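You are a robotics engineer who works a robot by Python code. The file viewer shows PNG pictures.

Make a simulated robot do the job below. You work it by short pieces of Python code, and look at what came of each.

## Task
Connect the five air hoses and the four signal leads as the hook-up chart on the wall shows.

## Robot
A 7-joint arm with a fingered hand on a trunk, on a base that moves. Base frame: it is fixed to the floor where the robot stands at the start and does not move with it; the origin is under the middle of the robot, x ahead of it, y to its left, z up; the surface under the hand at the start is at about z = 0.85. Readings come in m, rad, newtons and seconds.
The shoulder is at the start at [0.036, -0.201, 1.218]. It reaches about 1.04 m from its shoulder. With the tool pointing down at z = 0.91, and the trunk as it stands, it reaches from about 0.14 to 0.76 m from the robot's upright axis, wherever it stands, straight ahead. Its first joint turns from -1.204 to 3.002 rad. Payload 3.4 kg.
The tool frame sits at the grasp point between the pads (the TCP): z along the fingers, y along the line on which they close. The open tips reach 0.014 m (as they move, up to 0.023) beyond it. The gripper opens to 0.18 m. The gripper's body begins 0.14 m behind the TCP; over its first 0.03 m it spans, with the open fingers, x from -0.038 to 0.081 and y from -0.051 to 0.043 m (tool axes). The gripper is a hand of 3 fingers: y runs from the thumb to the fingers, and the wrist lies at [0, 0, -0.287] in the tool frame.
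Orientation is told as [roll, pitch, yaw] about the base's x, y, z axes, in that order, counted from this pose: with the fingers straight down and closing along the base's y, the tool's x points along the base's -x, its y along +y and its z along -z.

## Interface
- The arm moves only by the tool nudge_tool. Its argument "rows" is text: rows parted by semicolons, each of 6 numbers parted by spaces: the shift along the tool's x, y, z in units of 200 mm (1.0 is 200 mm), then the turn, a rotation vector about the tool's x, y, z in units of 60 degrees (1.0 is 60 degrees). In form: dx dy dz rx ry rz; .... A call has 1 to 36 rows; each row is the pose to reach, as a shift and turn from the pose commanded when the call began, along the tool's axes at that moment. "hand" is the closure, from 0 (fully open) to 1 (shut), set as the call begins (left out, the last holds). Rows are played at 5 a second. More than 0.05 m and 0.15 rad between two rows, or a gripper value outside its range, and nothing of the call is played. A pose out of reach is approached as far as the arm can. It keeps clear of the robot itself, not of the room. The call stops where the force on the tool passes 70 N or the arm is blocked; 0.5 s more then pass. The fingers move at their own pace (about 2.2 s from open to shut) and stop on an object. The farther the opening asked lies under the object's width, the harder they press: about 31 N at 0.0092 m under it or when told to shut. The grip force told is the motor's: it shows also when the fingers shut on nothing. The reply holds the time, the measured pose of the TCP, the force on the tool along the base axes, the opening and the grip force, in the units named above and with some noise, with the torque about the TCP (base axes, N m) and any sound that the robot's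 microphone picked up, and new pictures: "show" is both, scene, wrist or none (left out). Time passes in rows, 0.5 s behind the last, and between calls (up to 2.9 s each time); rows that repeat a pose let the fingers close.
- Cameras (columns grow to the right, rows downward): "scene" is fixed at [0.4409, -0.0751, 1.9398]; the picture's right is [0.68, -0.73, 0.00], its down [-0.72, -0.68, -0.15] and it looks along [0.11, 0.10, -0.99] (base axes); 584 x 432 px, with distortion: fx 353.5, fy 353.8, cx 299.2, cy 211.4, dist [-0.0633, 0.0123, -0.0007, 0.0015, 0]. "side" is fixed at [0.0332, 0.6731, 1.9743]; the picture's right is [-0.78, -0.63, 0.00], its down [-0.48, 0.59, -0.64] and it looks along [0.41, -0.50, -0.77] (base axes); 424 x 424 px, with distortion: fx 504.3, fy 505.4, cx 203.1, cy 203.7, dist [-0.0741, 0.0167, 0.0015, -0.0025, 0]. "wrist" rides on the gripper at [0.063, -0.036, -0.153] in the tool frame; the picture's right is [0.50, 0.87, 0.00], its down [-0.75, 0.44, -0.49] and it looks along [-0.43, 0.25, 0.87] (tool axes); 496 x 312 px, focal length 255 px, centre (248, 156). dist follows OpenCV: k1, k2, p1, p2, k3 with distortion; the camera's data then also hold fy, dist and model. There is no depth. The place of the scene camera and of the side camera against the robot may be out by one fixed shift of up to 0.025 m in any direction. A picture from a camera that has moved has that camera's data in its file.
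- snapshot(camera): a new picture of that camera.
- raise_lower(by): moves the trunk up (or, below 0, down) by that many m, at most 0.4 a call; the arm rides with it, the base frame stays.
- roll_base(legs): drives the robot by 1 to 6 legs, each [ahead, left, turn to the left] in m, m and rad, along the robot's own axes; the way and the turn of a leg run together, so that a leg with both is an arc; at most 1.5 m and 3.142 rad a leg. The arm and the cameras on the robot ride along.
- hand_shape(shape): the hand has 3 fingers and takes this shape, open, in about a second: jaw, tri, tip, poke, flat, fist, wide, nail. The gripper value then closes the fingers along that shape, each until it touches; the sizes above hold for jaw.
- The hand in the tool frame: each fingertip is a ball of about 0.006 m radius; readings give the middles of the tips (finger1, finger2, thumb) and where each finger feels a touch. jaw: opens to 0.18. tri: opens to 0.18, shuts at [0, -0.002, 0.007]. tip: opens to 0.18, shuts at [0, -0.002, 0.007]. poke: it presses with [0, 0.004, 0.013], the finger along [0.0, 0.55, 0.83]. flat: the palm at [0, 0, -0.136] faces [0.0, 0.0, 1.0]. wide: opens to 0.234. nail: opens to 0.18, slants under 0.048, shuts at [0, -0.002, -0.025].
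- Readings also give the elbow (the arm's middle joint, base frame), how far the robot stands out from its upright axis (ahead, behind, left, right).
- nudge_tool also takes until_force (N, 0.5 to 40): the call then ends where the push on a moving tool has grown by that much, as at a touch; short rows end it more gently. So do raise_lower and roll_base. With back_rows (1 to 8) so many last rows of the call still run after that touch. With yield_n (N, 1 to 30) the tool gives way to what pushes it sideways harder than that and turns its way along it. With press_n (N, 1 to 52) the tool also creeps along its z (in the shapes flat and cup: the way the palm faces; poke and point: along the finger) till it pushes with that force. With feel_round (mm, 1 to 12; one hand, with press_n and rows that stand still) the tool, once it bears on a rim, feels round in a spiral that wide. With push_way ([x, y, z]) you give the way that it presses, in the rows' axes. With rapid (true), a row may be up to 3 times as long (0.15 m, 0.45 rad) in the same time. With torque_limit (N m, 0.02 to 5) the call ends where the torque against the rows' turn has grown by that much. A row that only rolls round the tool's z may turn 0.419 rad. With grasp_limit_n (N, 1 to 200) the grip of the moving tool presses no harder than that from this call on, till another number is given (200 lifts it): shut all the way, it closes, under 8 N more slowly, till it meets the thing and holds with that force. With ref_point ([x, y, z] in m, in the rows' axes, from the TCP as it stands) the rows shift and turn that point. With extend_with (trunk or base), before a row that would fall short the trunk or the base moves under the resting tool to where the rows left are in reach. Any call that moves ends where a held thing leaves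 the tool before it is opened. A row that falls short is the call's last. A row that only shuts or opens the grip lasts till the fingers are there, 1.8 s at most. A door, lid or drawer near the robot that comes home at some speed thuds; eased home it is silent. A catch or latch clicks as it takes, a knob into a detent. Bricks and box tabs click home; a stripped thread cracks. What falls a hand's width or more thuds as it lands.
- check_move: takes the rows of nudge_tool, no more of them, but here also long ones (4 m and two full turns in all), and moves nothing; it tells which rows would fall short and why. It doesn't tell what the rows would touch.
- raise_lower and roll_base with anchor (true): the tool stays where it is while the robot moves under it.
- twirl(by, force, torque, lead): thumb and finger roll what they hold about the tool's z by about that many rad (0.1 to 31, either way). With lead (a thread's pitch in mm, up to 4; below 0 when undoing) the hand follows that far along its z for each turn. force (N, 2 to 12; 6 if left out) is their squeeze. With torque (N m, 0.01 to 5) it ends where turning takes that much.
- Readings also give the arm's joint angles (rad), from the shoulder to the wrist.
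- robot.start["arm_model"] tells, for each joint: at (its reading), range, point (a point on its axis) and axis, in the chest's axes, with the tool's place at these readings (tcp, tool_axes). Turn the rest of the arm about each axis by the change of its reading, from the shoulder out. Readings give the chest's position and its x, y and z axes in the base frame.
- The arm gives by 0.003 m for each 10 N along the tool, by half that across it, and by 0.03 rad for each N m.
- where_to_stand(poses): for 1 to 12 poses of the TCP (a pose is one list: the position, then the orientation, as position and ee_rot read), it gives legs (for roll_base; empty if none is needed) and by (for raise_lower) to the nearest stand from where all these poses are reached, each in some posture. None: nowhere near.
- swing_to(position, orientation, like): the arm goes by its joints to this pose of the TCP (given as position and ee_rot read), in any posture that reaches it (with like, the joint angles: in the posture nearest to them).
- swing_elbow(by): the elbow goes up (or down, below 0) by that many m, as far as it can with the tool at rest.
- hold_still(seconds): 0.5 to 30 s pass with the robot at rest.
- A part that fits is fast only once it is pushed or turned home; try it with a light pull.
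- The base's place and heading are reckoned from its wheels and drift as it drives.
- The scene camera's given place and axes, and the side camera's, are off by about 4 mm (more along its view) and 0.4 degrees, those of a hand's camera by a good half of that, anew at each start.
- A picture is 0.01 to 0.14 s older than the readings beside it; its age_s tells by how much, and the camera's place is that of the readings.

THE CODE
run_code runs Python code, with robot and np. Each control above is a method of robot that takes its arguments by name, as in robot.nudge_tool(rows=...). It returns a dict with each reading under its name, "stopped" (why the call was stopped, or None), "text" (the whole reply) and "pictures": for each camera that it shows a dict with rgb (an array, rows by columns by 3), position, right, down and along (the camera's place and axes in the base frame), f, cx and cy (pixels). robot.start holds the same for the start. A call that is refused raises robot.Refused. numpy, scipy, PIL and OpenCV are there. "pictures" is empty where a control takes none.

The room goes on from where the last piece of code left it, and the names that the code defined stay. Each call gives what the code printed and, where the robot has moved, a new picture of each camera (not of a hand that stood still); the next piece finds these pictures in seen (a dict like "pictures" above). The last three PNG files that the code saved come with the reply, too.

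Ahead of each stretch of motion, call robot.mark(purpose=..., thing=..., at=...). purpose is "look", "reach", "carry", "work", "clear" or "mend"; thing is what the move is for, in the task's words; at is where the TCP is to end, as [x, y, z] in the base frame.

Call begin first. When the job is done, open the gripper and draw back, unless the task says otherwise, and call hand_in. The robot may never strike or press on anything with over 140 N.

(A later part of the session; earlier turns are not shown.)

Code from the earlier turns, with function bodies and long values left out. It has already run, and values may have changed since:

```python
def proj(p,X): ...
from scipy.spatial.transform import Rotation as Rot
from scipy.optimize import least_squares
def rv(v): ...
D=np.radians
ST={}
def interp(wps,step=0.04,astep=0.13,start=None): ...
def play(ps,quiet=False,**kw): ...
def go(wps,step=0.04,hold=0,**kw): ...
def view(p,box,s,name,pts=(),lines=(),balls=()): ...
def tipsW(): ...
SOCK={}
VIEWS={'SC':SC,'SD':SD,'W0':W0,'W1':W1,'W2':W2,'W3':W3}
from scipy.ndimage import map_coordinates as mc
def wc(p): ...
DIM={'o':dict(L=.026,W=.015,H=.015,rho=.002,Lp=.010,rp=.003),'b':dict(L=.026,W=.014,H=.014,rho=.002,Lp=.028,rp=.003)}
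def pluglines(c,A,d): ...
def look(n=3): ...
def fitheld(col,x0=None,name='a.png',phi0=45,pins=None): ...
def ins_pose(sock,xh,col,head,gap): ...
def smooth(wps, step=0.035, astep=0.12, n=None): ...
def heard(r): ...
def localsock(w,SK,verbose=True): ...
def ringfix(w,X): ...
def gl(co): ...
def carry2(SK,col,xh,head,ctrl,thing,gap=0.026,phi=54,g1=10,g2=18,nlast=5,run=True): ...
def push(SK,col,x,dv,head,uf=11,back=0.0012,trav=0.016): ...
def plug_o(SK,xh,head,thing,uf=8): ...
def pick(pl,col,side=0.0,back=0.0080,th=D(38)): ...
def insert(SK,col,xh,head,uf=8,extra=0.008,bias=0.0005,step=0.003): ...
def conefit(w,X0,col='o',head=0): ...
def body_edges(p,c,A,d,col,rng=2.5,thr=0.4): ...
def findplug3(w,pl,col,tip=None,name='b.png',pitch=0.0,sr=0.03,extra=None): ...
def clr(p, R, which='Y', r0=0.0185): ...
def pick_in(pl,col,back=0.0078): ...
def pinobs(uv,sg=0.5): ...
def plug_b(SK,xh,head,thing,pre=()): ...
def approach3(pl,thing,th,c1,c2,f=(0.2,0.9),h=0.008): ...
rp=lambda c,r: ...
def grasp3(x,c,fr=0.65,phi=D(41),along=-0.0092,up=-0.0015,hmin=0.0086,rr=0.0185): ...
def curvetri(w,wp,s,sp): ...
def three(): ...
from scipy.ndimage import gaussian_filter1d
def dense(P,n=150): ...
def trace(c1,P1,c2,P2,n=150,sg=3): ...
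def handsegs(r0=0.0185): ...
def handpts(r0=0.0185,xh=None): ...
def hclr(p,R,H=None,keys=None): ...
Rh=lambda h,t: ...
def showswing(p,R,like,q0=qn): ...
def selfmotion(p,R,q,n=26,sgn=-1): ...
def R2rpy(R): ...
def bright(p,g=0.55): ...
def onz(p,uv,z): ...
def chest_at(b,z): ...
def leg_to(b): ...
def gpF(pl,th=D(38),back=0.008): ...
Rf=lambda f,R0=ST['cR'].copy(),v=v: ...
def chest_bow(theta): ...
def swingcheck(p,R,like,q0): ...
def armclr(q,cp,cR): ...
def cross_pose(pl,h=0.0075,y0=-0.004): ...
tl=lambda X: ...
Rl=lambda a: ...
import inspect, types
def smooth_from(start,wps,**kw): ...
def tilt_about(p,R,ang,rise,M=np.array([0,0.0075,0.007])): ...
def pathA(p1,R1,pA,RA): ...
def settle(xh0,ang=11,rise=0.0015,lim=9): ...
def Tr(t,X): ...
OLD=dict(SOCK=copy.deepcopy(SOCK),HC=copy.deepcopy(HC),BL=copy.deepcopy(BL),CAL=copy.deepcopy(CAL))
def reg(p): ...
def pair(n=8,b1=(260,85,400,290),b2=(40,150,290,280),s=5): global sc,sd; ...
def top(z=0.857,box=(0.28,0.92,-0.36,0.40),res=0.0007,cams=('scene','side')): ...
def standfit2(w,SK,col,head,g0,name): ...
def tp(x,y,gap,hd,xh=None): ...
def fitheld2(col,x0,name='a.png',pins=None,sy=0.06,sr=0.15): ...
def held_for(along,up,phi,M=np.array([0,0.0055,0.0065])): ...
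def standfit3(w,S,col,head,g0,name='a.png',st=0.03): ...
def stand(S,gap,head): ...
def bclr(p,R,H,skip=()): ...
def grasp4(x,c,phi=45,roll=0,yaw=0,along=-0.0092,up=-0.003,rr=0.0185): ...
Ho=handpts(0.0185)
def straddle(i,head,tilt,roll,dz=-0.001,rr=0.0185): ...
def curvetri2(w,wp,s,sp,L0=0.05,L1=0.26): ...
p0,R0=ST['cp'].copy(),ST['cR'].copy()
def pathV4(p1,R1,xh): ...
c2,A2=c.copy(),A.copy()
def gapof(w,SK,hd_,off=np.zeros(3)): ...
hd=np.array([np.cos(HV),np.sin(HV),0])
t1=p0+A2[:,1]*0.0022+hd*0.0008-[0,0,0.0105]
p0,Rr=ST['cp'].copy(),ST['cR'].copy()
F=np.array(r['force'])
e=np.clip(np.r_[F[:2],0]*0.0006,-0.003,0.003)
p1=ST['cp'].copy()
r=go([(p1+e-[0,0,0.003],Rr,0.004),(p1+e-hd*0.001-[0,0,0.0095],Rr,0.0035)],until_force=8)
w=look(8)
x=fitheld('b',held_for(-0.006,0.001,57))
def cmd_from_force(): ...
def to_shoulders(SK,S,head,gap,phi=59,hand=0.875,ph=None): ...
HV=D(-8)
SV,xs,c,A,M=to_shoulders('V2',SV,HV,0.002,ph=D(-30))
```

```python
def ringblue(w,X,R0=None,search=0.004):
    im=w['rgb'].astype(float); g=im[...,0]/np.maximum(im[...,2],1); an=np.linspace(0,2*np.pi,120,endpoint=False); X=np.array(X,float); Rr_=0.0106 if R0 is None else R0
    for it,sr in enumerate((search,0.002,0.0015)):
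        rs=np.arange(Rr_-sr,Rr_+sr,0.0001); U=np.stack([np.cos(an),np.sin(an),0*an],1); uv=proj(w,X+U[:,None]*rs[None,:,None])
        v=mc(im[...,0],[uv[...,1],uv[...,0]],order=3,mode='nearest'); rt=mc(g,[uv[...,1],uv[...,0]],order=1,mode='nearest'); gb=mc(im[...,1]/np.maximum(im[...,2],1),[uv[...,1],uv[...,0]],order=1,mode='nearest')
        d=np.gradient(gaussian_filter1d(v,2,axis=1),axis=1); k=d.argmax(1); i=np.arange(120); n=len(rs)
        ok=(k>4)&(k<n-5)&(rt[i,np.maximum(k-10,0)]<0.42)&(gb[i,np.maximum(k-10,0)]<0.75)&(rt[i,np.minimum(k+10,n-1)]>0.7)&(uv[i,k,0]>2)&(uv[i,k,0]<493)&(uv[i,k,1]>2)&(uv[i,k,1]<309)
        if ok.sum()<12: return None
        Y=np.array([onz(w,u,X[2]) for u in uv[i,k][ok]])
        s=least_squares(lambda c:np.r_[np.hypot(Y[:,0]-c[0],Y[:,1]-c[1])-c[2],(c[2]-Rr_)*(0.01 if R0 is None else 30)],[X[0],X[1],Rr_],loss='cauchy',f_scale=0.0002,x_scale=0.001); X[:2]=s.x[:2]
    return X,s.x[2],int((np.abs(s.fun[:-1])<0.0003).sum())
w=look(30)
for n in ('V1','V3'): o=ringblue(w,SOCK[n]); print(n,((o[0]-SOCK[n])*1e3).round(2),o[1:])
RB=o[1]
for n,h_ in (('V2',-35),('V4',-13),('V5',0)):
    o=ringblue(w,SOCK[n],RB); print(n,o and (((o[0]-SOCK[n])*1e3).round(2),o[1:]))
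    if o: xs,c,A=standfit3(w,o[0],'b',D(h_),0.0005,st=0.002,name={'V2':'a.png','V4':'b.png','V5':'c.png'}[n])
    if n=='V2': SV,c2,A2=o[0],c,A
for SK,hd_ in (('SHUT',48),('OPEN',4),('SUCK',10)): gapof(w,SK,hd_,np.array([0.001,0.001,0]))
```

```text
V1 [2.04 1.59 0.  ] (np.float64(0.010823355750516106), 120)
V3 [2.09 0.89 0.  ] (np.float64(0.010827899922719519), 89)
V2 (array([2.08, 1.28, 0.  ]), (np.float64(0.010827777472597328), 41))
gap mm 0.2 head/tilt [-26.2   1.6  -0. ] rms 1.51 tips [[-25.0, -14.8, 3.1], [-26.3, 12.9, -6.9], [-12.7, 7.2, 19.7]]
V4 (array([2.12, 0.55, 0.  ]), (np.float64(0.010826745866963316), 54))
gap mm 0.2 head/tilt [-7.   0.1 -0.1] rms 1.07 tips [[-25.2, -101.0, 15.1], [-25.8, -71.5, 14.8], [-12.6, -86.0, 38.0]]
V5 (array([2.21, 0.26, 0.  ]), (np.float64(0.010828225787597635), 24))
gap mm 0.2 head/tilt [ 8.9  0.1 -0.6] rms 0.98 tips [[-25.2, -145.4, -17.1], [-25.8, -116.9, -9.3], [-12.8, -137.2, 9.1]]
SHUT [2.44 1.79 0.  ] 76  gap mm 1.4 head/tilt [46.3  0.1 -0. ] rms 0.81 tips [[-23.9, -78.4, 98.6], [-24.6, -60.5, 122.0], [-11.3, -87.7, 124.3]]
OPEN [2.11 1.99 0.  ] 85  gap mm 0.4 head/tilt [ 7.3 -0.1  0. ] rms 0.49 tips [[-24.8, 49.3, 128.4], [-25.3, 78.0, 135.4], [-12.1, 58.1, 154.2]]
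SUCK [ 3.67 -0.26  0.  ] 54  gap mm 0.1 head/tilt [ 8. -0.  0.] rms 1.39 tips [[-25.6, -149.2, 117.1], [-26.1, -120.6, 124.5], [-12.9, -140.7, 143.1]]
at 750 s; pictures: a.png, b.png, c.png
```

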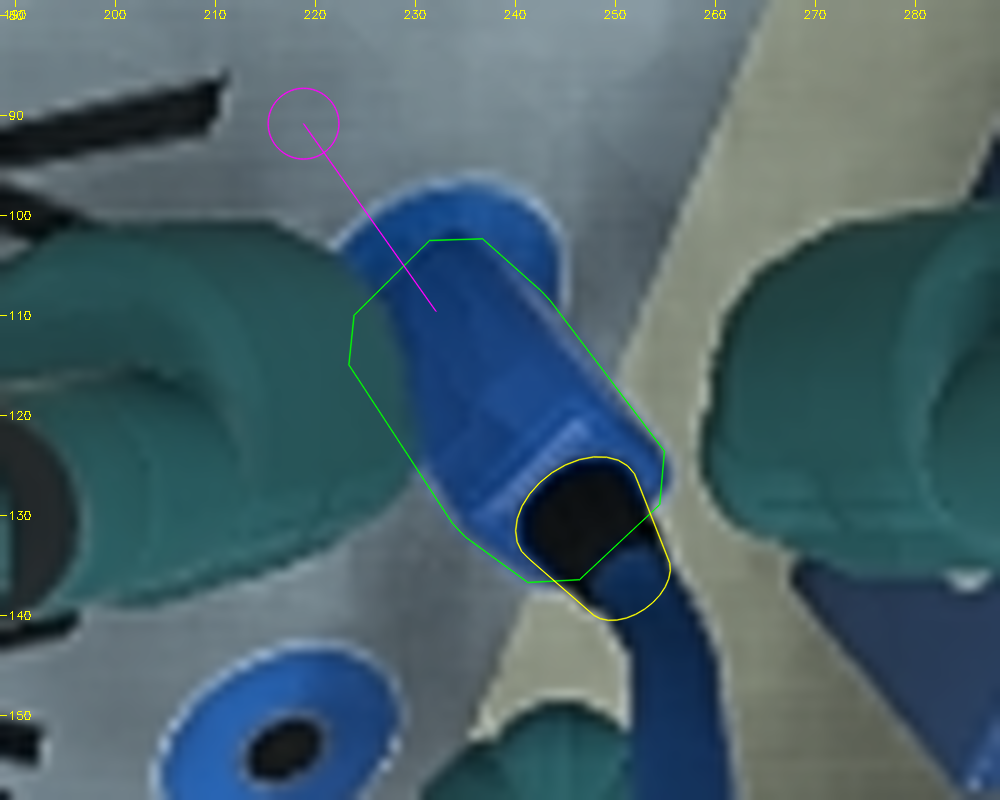

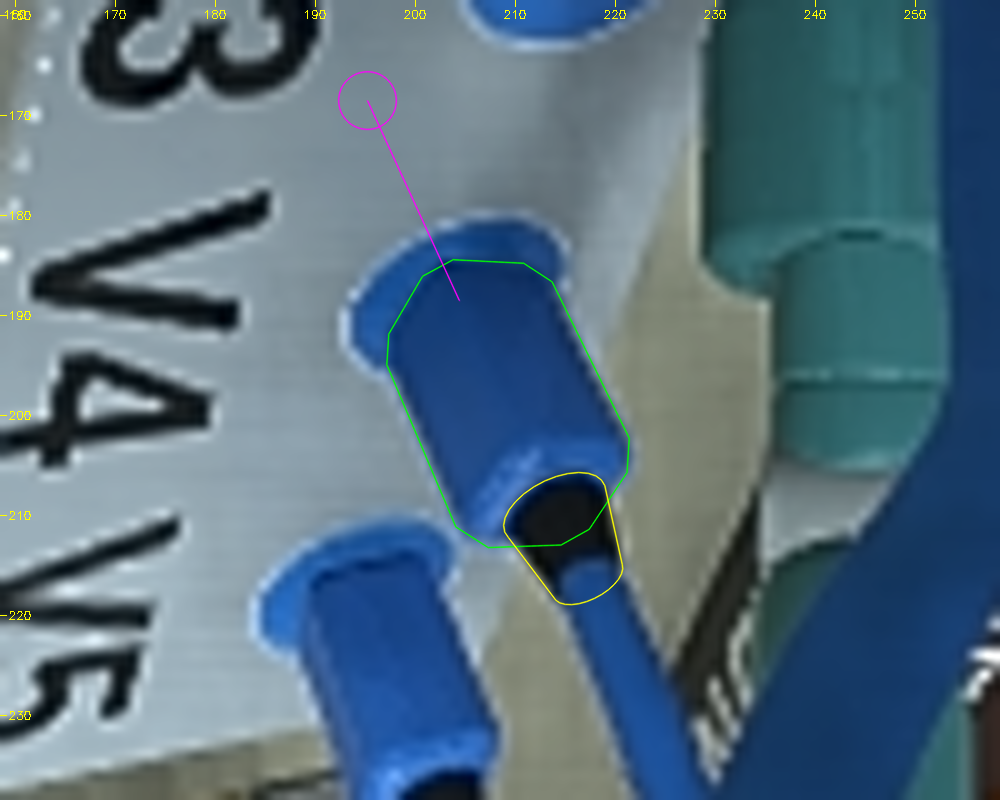

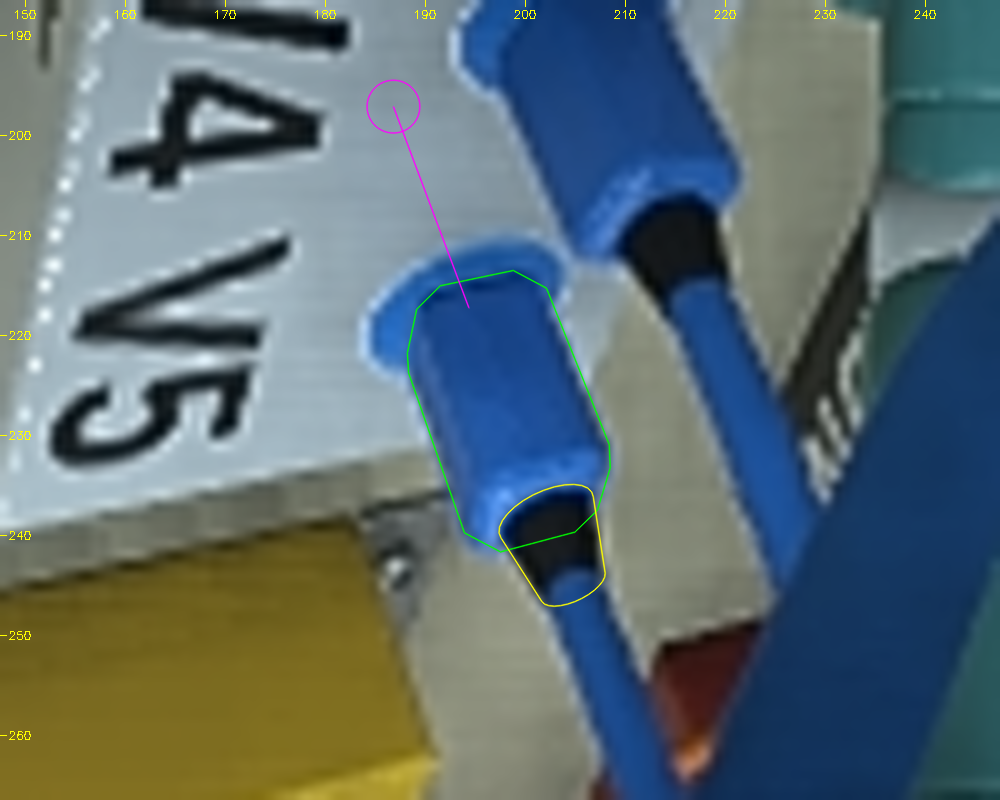

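```python
for k,p in VIEWS.items():
    if 'tR' in p:
        R=p['tR']; tp_=p['tp']; x_=R[:,0]; head=np.degrees(np.arctan2(-x_[0],x_[1])); n=min(OLD['SOCK'],key=lambda n:np.linalg.norm(OLD['SOCK'][n][:2]-tp_[:2]))
        print(k,tp_.round(3),'nearest',n,round(np.linalg.norm(OLD['SOCK'][n][:2]-tp_[:2]),3),'head',round(head,1))
view(w,(120,215,310,312),7,'a.png')
```

```text
W5 [ 0.674 -0.173  0.951] nearest S3 0.01 head 15.1
W18 [ 0.806 -0.188  0.95 ] nearest FULL 0.009 head 19.8
W19 [ 0.667 -0.084  0.948] nearest S1 0.012 head 11.7
W20 [ 0.805 -0.241  0.951] nearest JAM 0.014 head 21.6
W21 [ 0.797 -0.038  0.946] nearest LOW 0.01 head -3.3
W22 [ 0.677 -0.214  0.946] nearest S4 0.009 head 7.8
W23 [ 0.677 -0.214  0.946] nearest S4 0.009 head 7.8
W24 [ 0.798 -0.04   0.948] nearest LOW 0.009 head 10.0
W25 [0.785 0.154 0.947] nearest HELD 0.011 head 9.7
W26 [ 0.674 -0.13   0.95 ] nearest S2 0.008 head 5.3
W27 [0.783 0.251 0.964] nearest OPEN 0.009 head 8.0
W28 [0.656 0.172 0.96 ] nearest V2 0.01 head 8.1
W29 [0.794 0.053 0.962] nearest SUCK 0.009 head 18.0
W30 [0.663 0.044 0.961] nearest V5 0.009 head 4.5
W31 [0.785 0.198 0.959] nearest SHUT 0.01 head 47.2
at 750 s; pictures: a.png
```

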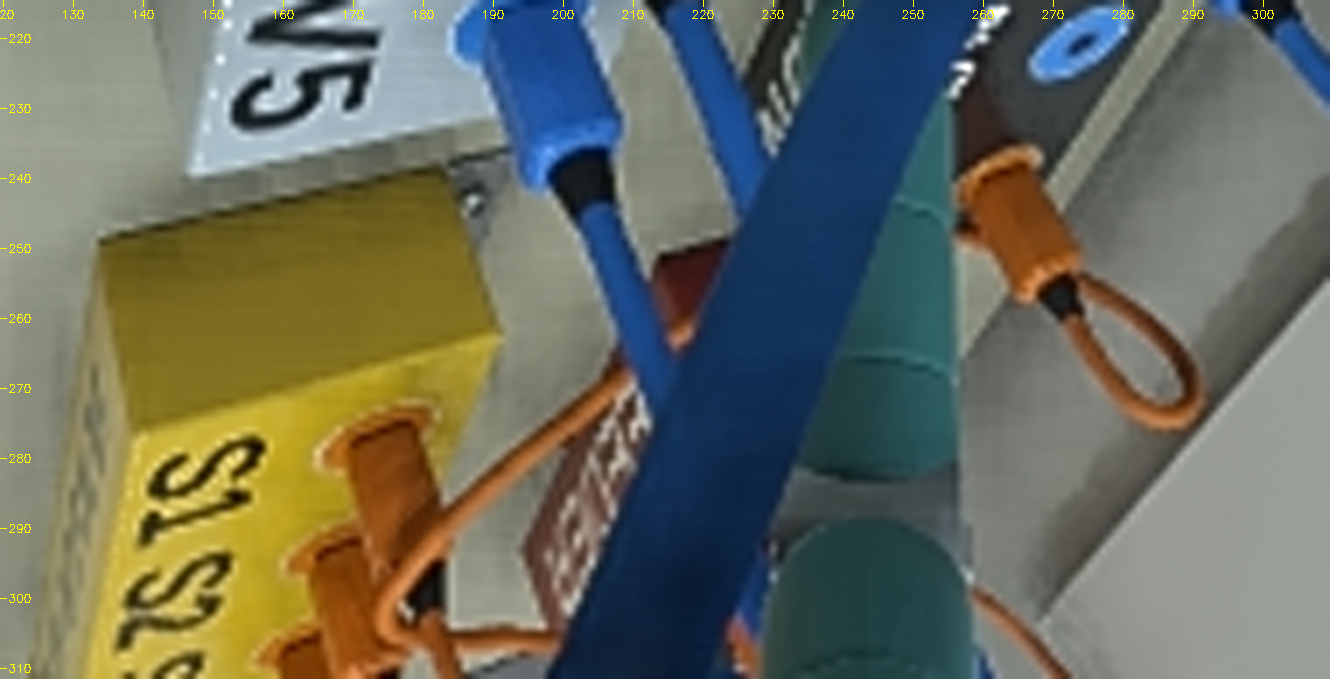

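```python
q=dict(w); q['rgb']=np.clip(w['rgb'].astype(float)*1.8,0,255).astype(np.uint8)
for h_,nm in ((-26,'a.png'),(-38,'b.png'),(-50,'c.png')):
    c,A=stand(SV+[0,-0.0004,0],0.0002,D(h_)); view(q,(215,92,270,147),16,nm,lines=pluglines(c,A,dict(DIM['b'],W=0.0126,H=0.0126,L=0.0246)))
print(ST['r']['joint angles'])
```

```text
[1.0, 0.602, -1.522, 1.915, 0.501, -1.56, 1.749]
at 750 s; pictures: a.png, b.png, c.png
```

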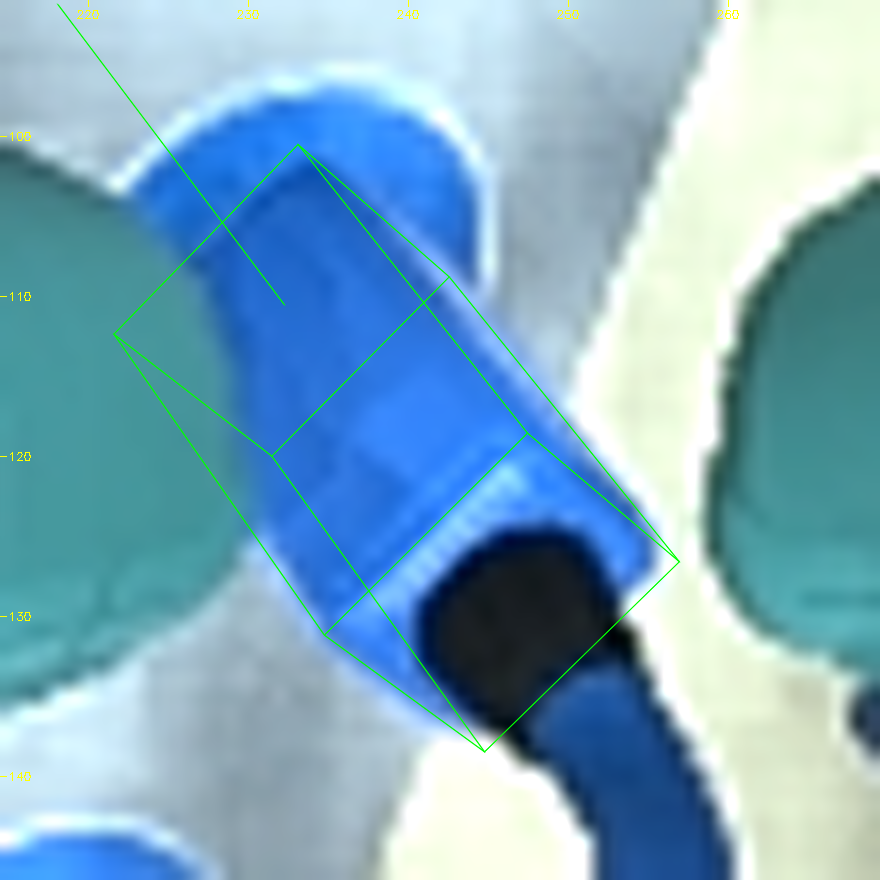

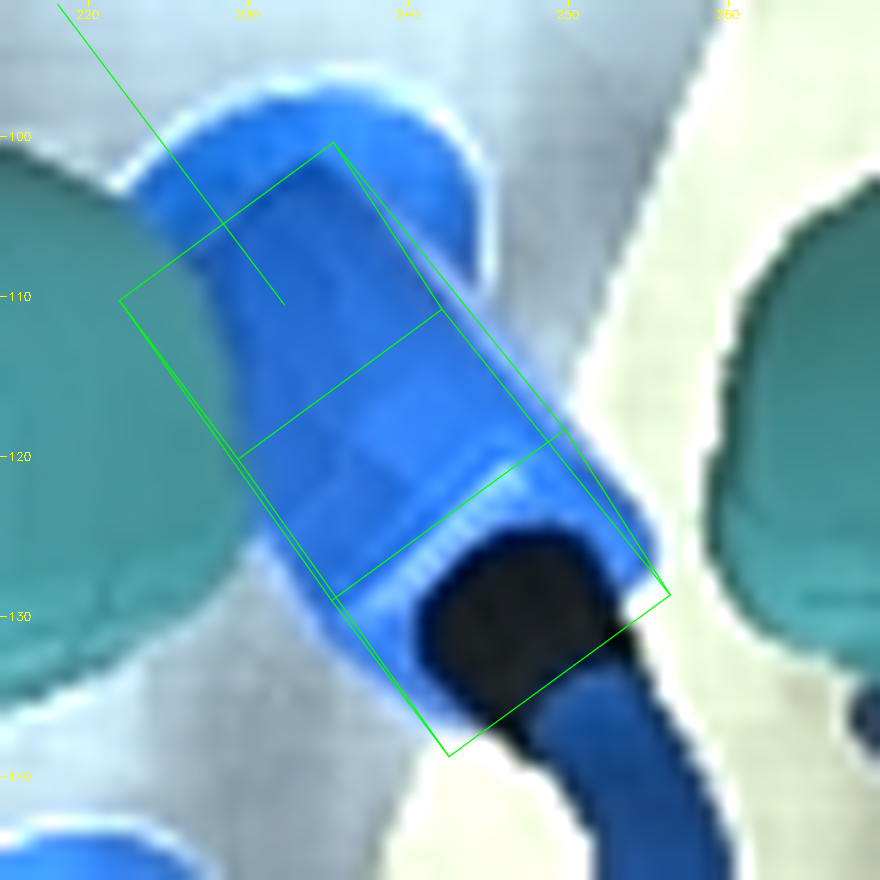

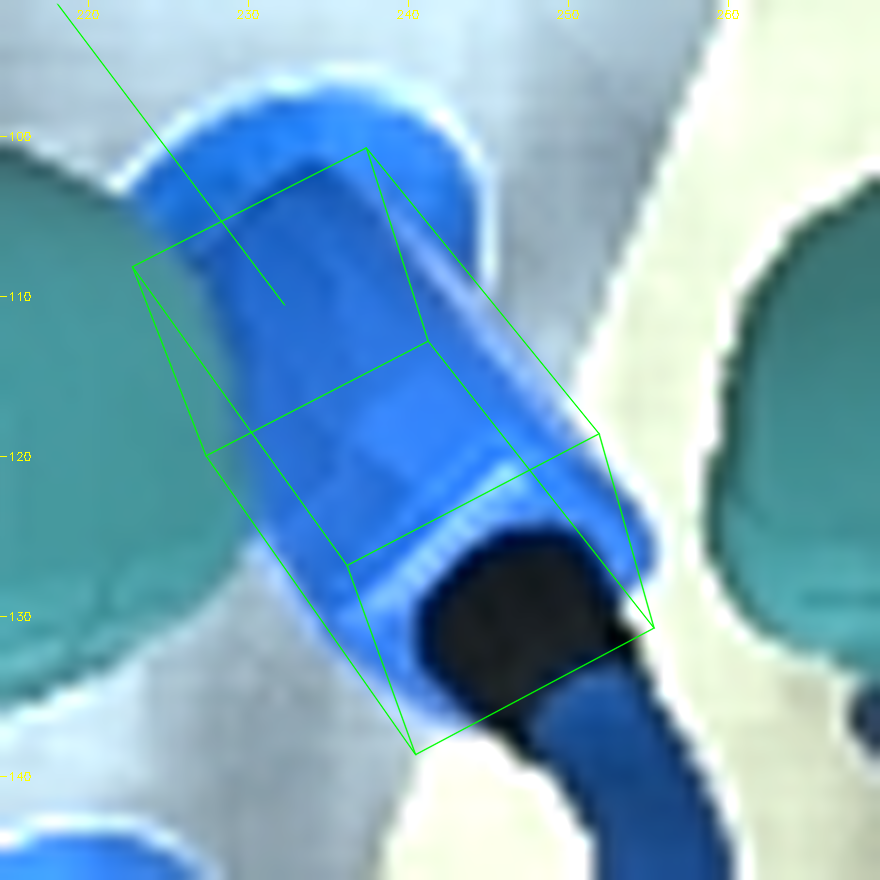

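```python
XR=held_for(-0.0085,-0.0015,57); SVc=SV+[0,-0.0003,0]
p,R=ins_pose(SVc,XR,'b',D(-25),-0.030); p0,Rr=ST['cp'].copy(),ST['cR'].copy()
robot.mark(purpose='mend',thing='air hose 1: turn the plug in V2 square to the block and press it home',at=p.tolist())
r=play(interp([(p+[0,0,0.011],R,0.01),(p,R,0.006)],astep=0.11)+[(p,R)],hand=0.882)
r=play([(p,R)]*3,hand=1.0,grasp_limit_n=14); print(heard(r))
def turn_about(p,R,S,ang): Rz=rv([0,0,ang]); return S+Rz@(p-S),Rz@R
ps=[]
for f in np.linspace(0,1,8)[1:]:
    pp,RR_=turn_about(p,R,SVc,D(36)*f); hh=np.array([np.cos(D(-25+36*f)),np.sin(D(-25+36*f)),0]); ps.append((pp-[0,0,0.003*min(1,2*f)]-hh*0.0015*min(1,2*f),RR_))
r=play(ps+[ps[-1]]); print(heard(r))
w=look(8); x=fitheld2('b',held_for(-0.007,0.001,57),sy=0.02,sr=0.3)
```

```text
t 751.6 stop None p [0.6594, 0.1948, 0.912] rpy [0.577, -0.003, -2.014] F [0.7, 0.5, 0.7] T [0.0, 0.01, -0.02] w 0.0211 gf 0.0
   tips [[0.0149, 0.0074, 0.0072], [-0.0142, 0.0091, 0.007], [-0.0003, -0.0173, 0.0075]] q [0.969, 0.461, -1.504, 1.765, 0.476, -1.728, 1.997]
   > touch: [-, -, [0.0023, -0.018, 0.0144]]
   > joints allow a turn about the tool's z of: [2.094, -5.585]
   > stops so far: 1, the hardest at 72 N
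t 753.0 stop None p [0.6597, 0.1956, 0.91] rpy [0.572, -0.001, -2.013] F [-1.4, 0.7, 0.0] T [0.03, -0.01, 0.0] w 0.012 gf 9.7
   tips [[0.0108, 0.0043, 0.0074], [-0.0101, 0.0046, 0.0072], [0.0006, -0.0082, 0.0058]] q [0.969, 0.459, -1.504, 1.763, 0.476, -1.724, 1.997]
   > mean force: [-0.64, 0.41, 0.4]
   > touch: [[0.008, 0.0048, 0.0073], [-0.0056, 0.0049, 0.0068], [0.0002, -0.0066, 0.0082]]
   > joints allow a turn about the tool's z of: [2.094, -5.585]
   > stops so far: 1, the hardest at 72 N
[]
t 755.0 stop None p [0.6565, 0.193, 0.9113] rpy [0.577, 0.001, -1.384] F [-0.3, 2.2, 2.8] T [0.0, 0.02, -0.06] w 0.0108 gf 14.3
   tips [[0.0095, 0.0078, 0.0074], [-0.0102, 0.0013, 0.0056], [0.0, -0.0059, 0.0045]] q [1.004, 0.726, -1.621, 1.962, 0.407, -1.288, 1.534]
   > touch: [[0.0074, 0.0069, 0.0076], [-0.0064, 0.0021, 0.0067], [-0.0018, -0.0037, 0.0084]]
   > joints allow a turn about the tool's z of: [2.967, -5.061]
   > stops so far: 1, the hardest at 72 N
[]
held: phi 47.1 yaw -13.1 roll -21.7 sd [1.2 0.5 3.6] tips [[-5.6, -7.8, -5.0], [-6.7, 8.5, 7.9], [-0.2, -2.0, 9.9]] n 62 46 rms 1.29
at 755 s; pictures: scene, wrist, side, a.png
```

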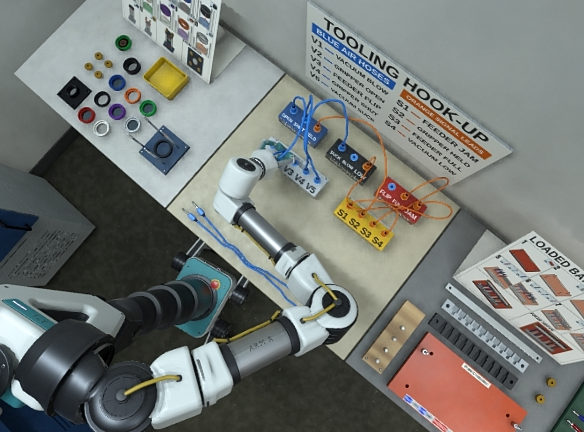

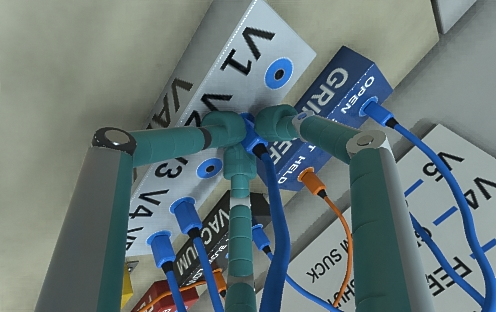

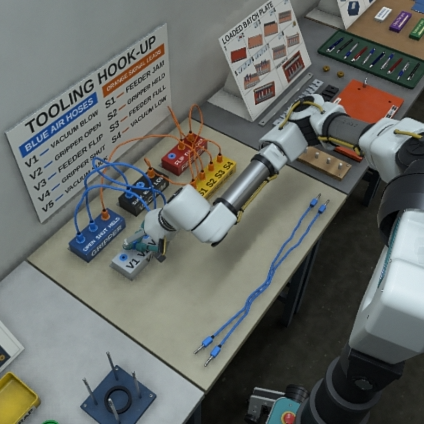

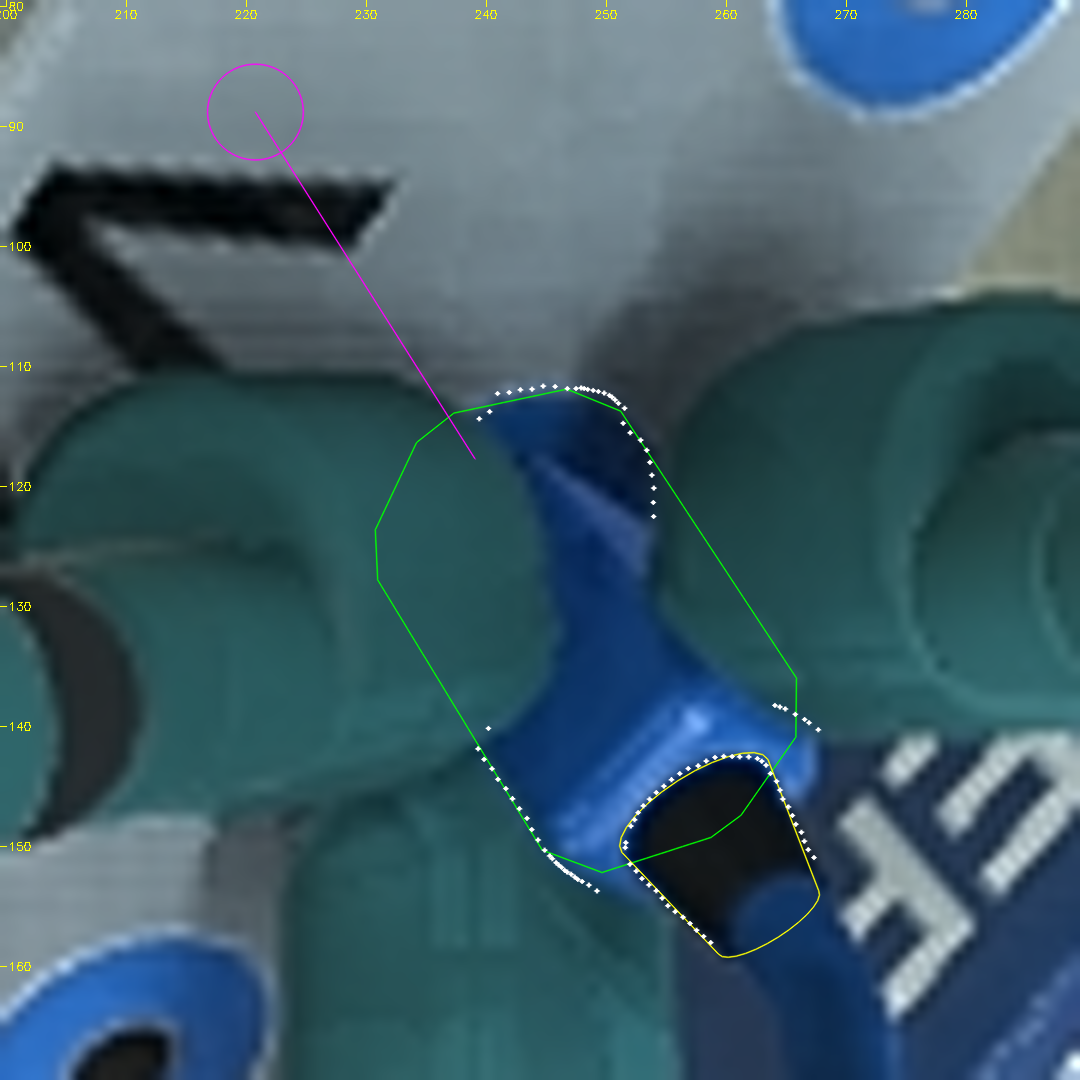

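```python
HV=D(11); hd=np.array([np.cos(HV),np.sin(HV),0]); p0,Rr=ST['cp'].copy(),ST['cR'].copy(); e=np.array([0,0.001,0])
r=go([(p0+e-hd*0.002-[0,0,0.0075],Rr,0.004)],hold=1); print(heard(r))
w=look(8); o=ringblue(w,SOCK['V1'],RB); o3=ringblue(w,SOCK['V3'],RB); S=SOCK['V2']+((o[0]-SOCK['V1'])+(o3[0]-SOCK['V3']))/2
q=dict(w); q['rgb']=np.clip(w['rgb'].astype(float)*1.8,0,255).astype(np.uint8); c,A=stand(S,0.0002,D(0)); view(q,(225,105,280,165),16,'a.png',lines=pluglines(c,A,dict(DIM['b'],W=0.0126,H=0.0126,L=0.0246)))
```

```text
t 755.8 stop None p [0.6543, 0.1919, 0.907] rpy [0.581, 0.001, -1.383] F [-3.5, 0.4, 8.8] T [-0.01, -0.02, 0.0] w 0.0107 gf 13.7
   tips [[0.0091, 0.0089, 0.0067], [-0.0102, 0.0013, 0.0056], [0.0, -0.0025, 0.0037]] q [0.995, 0.723, -1.623, 1.957, 0.394, -1.285, 1.538]
   > touch: [[0.0067, 0.0088, 0.0068], [-0.0069, 0.0012, 0.0069], [-0.0025, -0.0016, 0.0078]]
   > joints allow a turn about the tool's z of: [2.793, -5.061]
   > stops so far: 1, the hardest at 72 N
[]
at 756 s; pictures: scene, wrist, side, a.png
```

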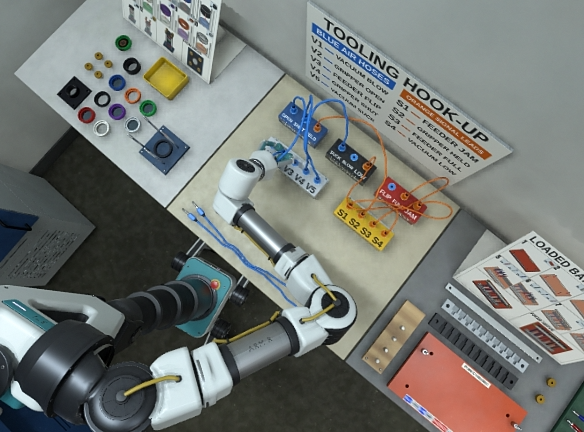

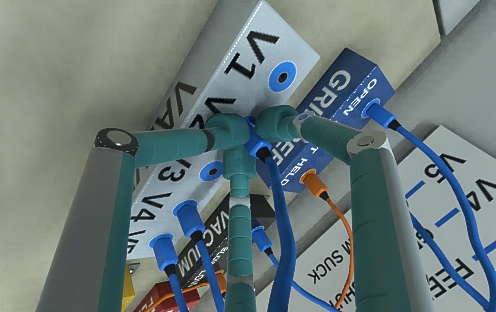

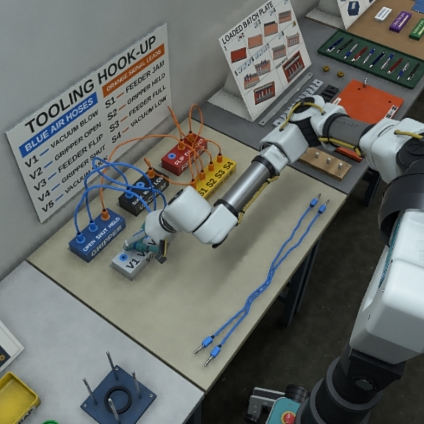

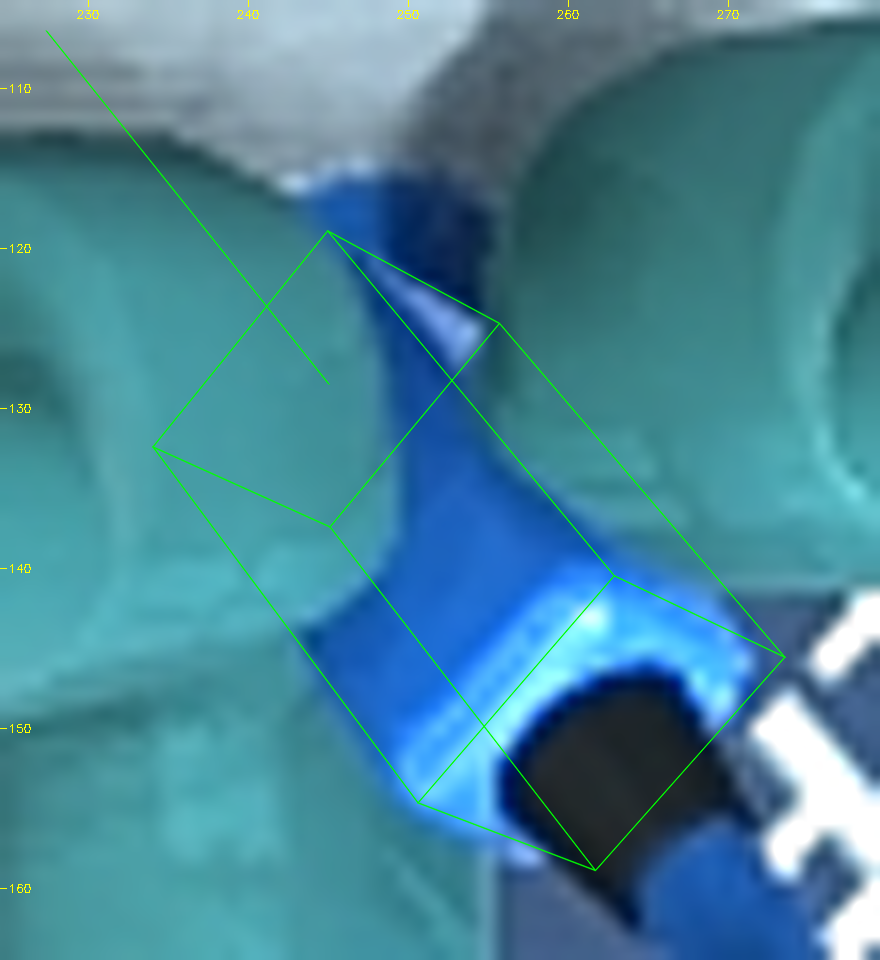

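```python
cmd_from_force(); p0,Rr=ST['cp'].copy(),ST['cR'].copy(); pm=ST['p'].copy()
robot.mark(purpose='mend',thing='air hose 1: draw the plug part-way out of V2 to seat it afresh',at=(pm+[0,0,0.016]).tolist())
r=go([(pm+hd*0.001+[0,0,0.004],Rr,0.005),(pm+hd*0.002+[0,0,0.0195],Rr,0.0035)],hold=1,grasp_limit_n=16); print(heard(r))
HV=D(3); SV,xs,c,A,M=to_shoulders('V2',S,HV,0.012,ph=D(-3))
o=ringblue(ST['W'] and wc(ST['W']),SOCK['V2'],RB); print(o); SV=o[0]; xs,c,A=standfit3(wc(ST['W']),SV,'b',D(-3),xs[0],st=0.005)
```

```text
t 758.1 stop None p [0.6545, 0.1938, 0.9264] rpy [0.577, 0.0, -1.381] F [-7.2, -1.2, -0.3] T [-0.03, 0.04, -0.03] w 0.0047 gf 12.2
   tips [[0.0067, -0.0024, 0.0061], [-0.0081, -0.006, 0.0048], [0.0007, 0.0, 0.0028]] q [1.038, 0.731, -1.625, 2.0, 0.436, -1.319, 1.538]
   > joints allow a turn about the tool's z of: [2.967, -5.061]
   > stops so far: 1, the hardest at 72 N
[]
t 762.6 stop None p [0.6458, 0.1923, 0.9387] rpy [1.098, -0.373, -1.291] F [0.0, -1.0, -0.5] T [0.01, 0.06, 0.04] w 0.0226 gf 0.1
   tips [[0.0153, 0.0093, 0.0066], [-0.0153, 0.0076, 0.0072], [0.0, -0.0184, 0.0084]] q [0.934, 0.665, -1.899, 1.92, -0.346, -1.494, 1.581]
   > joints allow a turn about the tool's z of: [2.618, -5.061]
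   > stops so far: 1, the hardest at 72 N
None
gap mm 6.6 head/tilt [40.  -2.2 -0. ] rms 1.52 tips [[-30.9, -22.8, -0.1], [-39.3, 4.0, 12.2], [-11.8, -6.3, 19.2]]
tips mid: above rear 21.9  ahead -10.4  left -5.9
None
Traceback (most recent call last):
  File "code308", line 5, in <module>
    o=ringblue(ST['W'] and wc(ST['W']),SOCK['V2'],RB); print(o); SV=o[0]; xs,c,A=standfit3(wc(ST['W']),SV,'b',D(-3),xs[0],st=0.005)
                                                                    ~^^^
TypeError: 'NoneType' object is not subscriptable
at 763 s; pictures: scene, wrist, side, a.png
```

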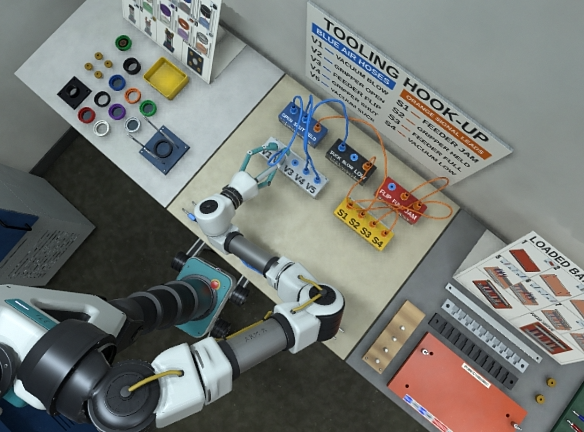

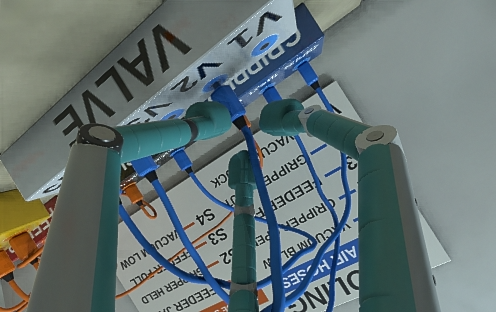

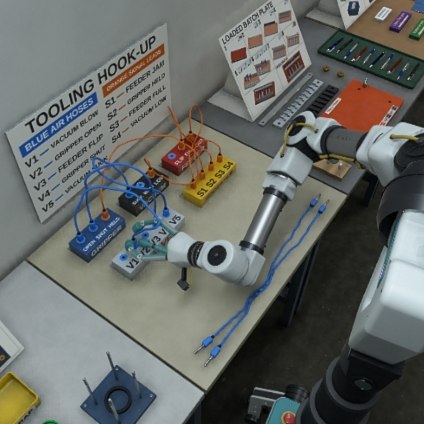

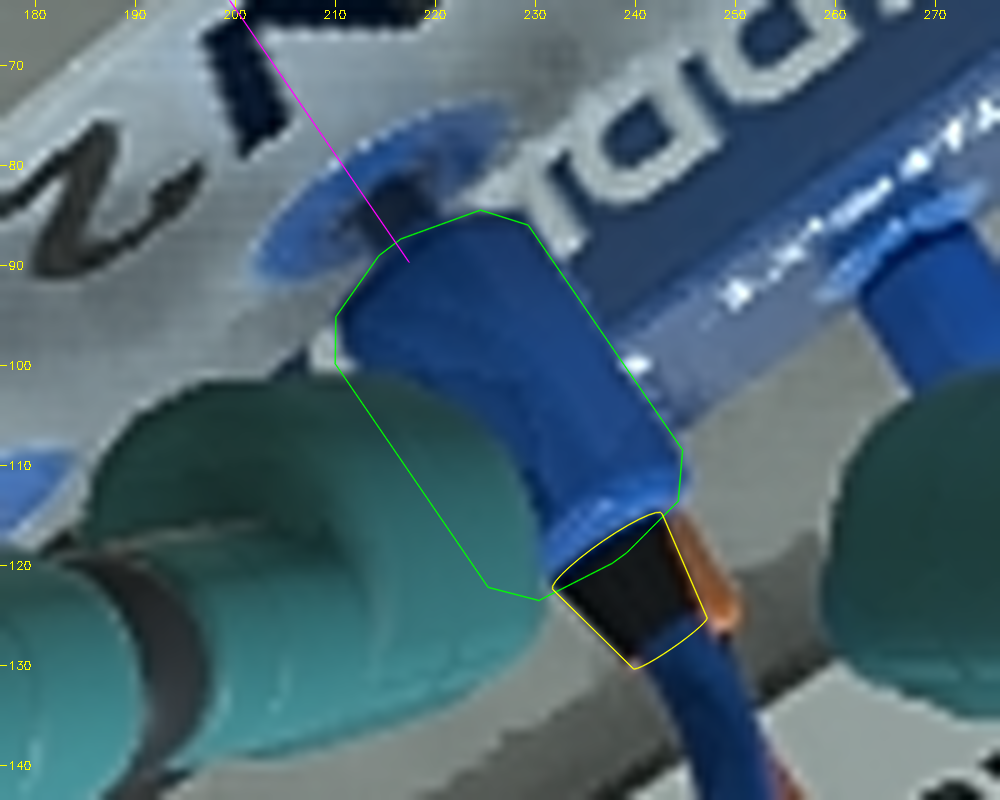

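```python
print(R0)
# globals that my helper functions rely on
import dis
used=set()
for k,f in list(globals().items()):
    if isinstance(f,types.FunctionType) and f.__globals__ is globals():
        def walk(co):
            for i in dis.get_instructions(co):
                if i.opname=='LOAD_GLOBAL': used.add((i.argval,k))
            for c_ in co.co_consts:
                if isinstance(c_,types.CodeType): walk(c_)
        walk(f.__code__)
G={}
for n,k in used:
    if n in globals() and not callable(globals()[n]) and not isinstance(globals()[n],types.ModuleType): G.setdefault(n,[]).append(k)
print({n:v[:6] for n,v in G.items()})
```

```text
[[-0.88235538  0.3988134  -0.24979362]
 [ 0.47058185  0.74925464 -0.46601523]
 [ 0.00130591 -0.52873939 -0.84878322]]
{'ZT': ['findplug', 'cross_pose', 'slidein', 'descend', 'grasp_pose', 'settle'], 'xb': ['armclr'], 'robot': ['approach3', 'carry2', 'play', 'fk', 'trackplug', 'chk'], 'ST': ['to_shoulders', 'home', 'plugin', 'lift', 'slidein', 'plug_b'], 'TREG': ['reg'], 'CAL': ['refit_pos', 'fitheld2', 'pair', 'wc', 'fixmid', 'bundle'], 'h3': ['straddle'], 'ANG': ['conepts'], 'HC': ['hclr'], 'DIM': ['conefit', 'standfit', 'findplug2', 'hover', 'unpack', 'findplug3'], 'yb': ['armclr'], 'HP0': ['swingcheck', 'hclr'], 'used': ['gl'], 'Rb': ['armclr'], 'Rc1': ['Rl'], 'SOCK': ['gapof', 'addview', 'carry', 'pathV4', 'localsock', 'bclr'], 'SG': ['corners', 'pluglines', 'bodypts'], 'VIEWS': ['bundle', 'addview', 'hover'], 'LIM': ['ik', 'selfmotion'], 'AM': ['fk'], 'cR_': ['chest_bow', 'swingcheck', 'showswing', 'selfmotion'], 'cp_': ['showswing', 'selfmotion', 'chest_bow', 'swingcheck'], 'PL': ['approach'], 'TC': ['toolpose', 'refit_pos', 'fitheld', 'fitheld2', 'fixmid'], 'UB': ['bclr'], 'RR': ['localsock', 'ringfix'], 'names': ['bundle',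 'addview', 'hover', 'localsock'], 'CR0': ['chest'], 'BLK': ['bundle', 'bclr'], 'CP0': ['chest'], 'VB': ['bclr'], 'HPs': ['armclr'], 'HEAD': ['pathV4'], 'SPH': ['bodypts'], 'USED': ['clear', 'bclr'], 'xa': ['tp'], 'OB': ['bundle', 'addview'], 'R00': ['R2rpy'], 'R0': ['rpy2R'], 'sd': ['pair'], 'EXTRA': ['bundle'], 'sc': ['pair'], 'BL': ['clr'], 'C0': ['Tr']}
at 763 s; pictures: none, as the robot has not moved
```

```python
def rpy2R(r): return Rot.from_euler('xyz',r).as_matrix()@np.diag([-1.,1,-1])
w=look(6); print(np.degrees(Rot.from_matrix(rpy2R(ST['r']['ee_rot']).T@ST['R']).as_rotvec()).round(2))
XS=held_for(-0.0245,0.001,59,M=np.array([0,0.0043,0.007])); S=SOCK['V2']+[0.0015,0.0012,0]; p,R=ins_pose(S,XS,'b',D(3),0.0066-0.030)
ps=smooth([((ST['cp']+p)/2+[-0.004,0,0.001],ST['cR']@rv(Rot.from_matrix(ST['cR'].T@R).as_rotvec()*0.6)),(p,R)]); print([bclr(a,b,Ho,skip=('V2',)) for a,b in ps])
robot.mark(purpose='mend',thing='air hose 1: fingertips over the plug in V2',at=p.tolist())
r=play(ps+[ps[-1]]); w=look(12); o=ringblue(w,S,RB); print(o); SV=o[0]
xs,c,A=standfit3(w,SV,'b',D(30),0.0066,st=0.01,name='b.png')
q=dict(w); q['rgb']=np.clip(w['rgb'].astype(float)*1.8,0,255).astype(np.uint8); view(q,(215,90,275,150),16,'a.png',lines=pluglines(c,A,dict(DIM['b'],W=0.0126,H=0.0126,L=0.0246)))
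```

```text
[ 0.16 -0.05 -0.06]
[{'V': (14, 'thb')}, {'V': (14, 'thb')}, {'V': (16, 'thb')}, {'V': (17, 'thb')}, {'V': (18, 'thb')}, {'V': (19, 'thb')}, {'V': (20, 'thb')}, {}]
t 764.9 stop None p [0.6586, 0.1923, 0.9382] rpy [0.541, 0.005, -1.519] F [0.5, 0.5, 0.1] T [-0.03, 0.0, -0.02] w 0.0217 gf 0.0
   tips [[0.0153, 0.0093, 0.0066], [-0.0159, 0.009, 0.0083], [0.0, -0.0184, 0.0084]] q [1.018, 0.677, -1.534, 1.974, 0.499, -1.449, 1.593]
   > joints allow a turn about the tool's z of: [2.793, -5.236]
   > stops so far: 1, the hardest at 72 N
(array([0.66485196, 0.19326234, 0.88926831]), np.float64(0.01082768213693676), 40)
gap mm 3.4 head/tilt [22.6  0.5  2.6] rms 0.87 tips [[-30.5, -14.1, -8.2], [-29.1, 15.5, 1.7], [-13.7, -7.1, 17.8]]
at 765 s; pictures: scene, wrist, side, b.png, a.png
```

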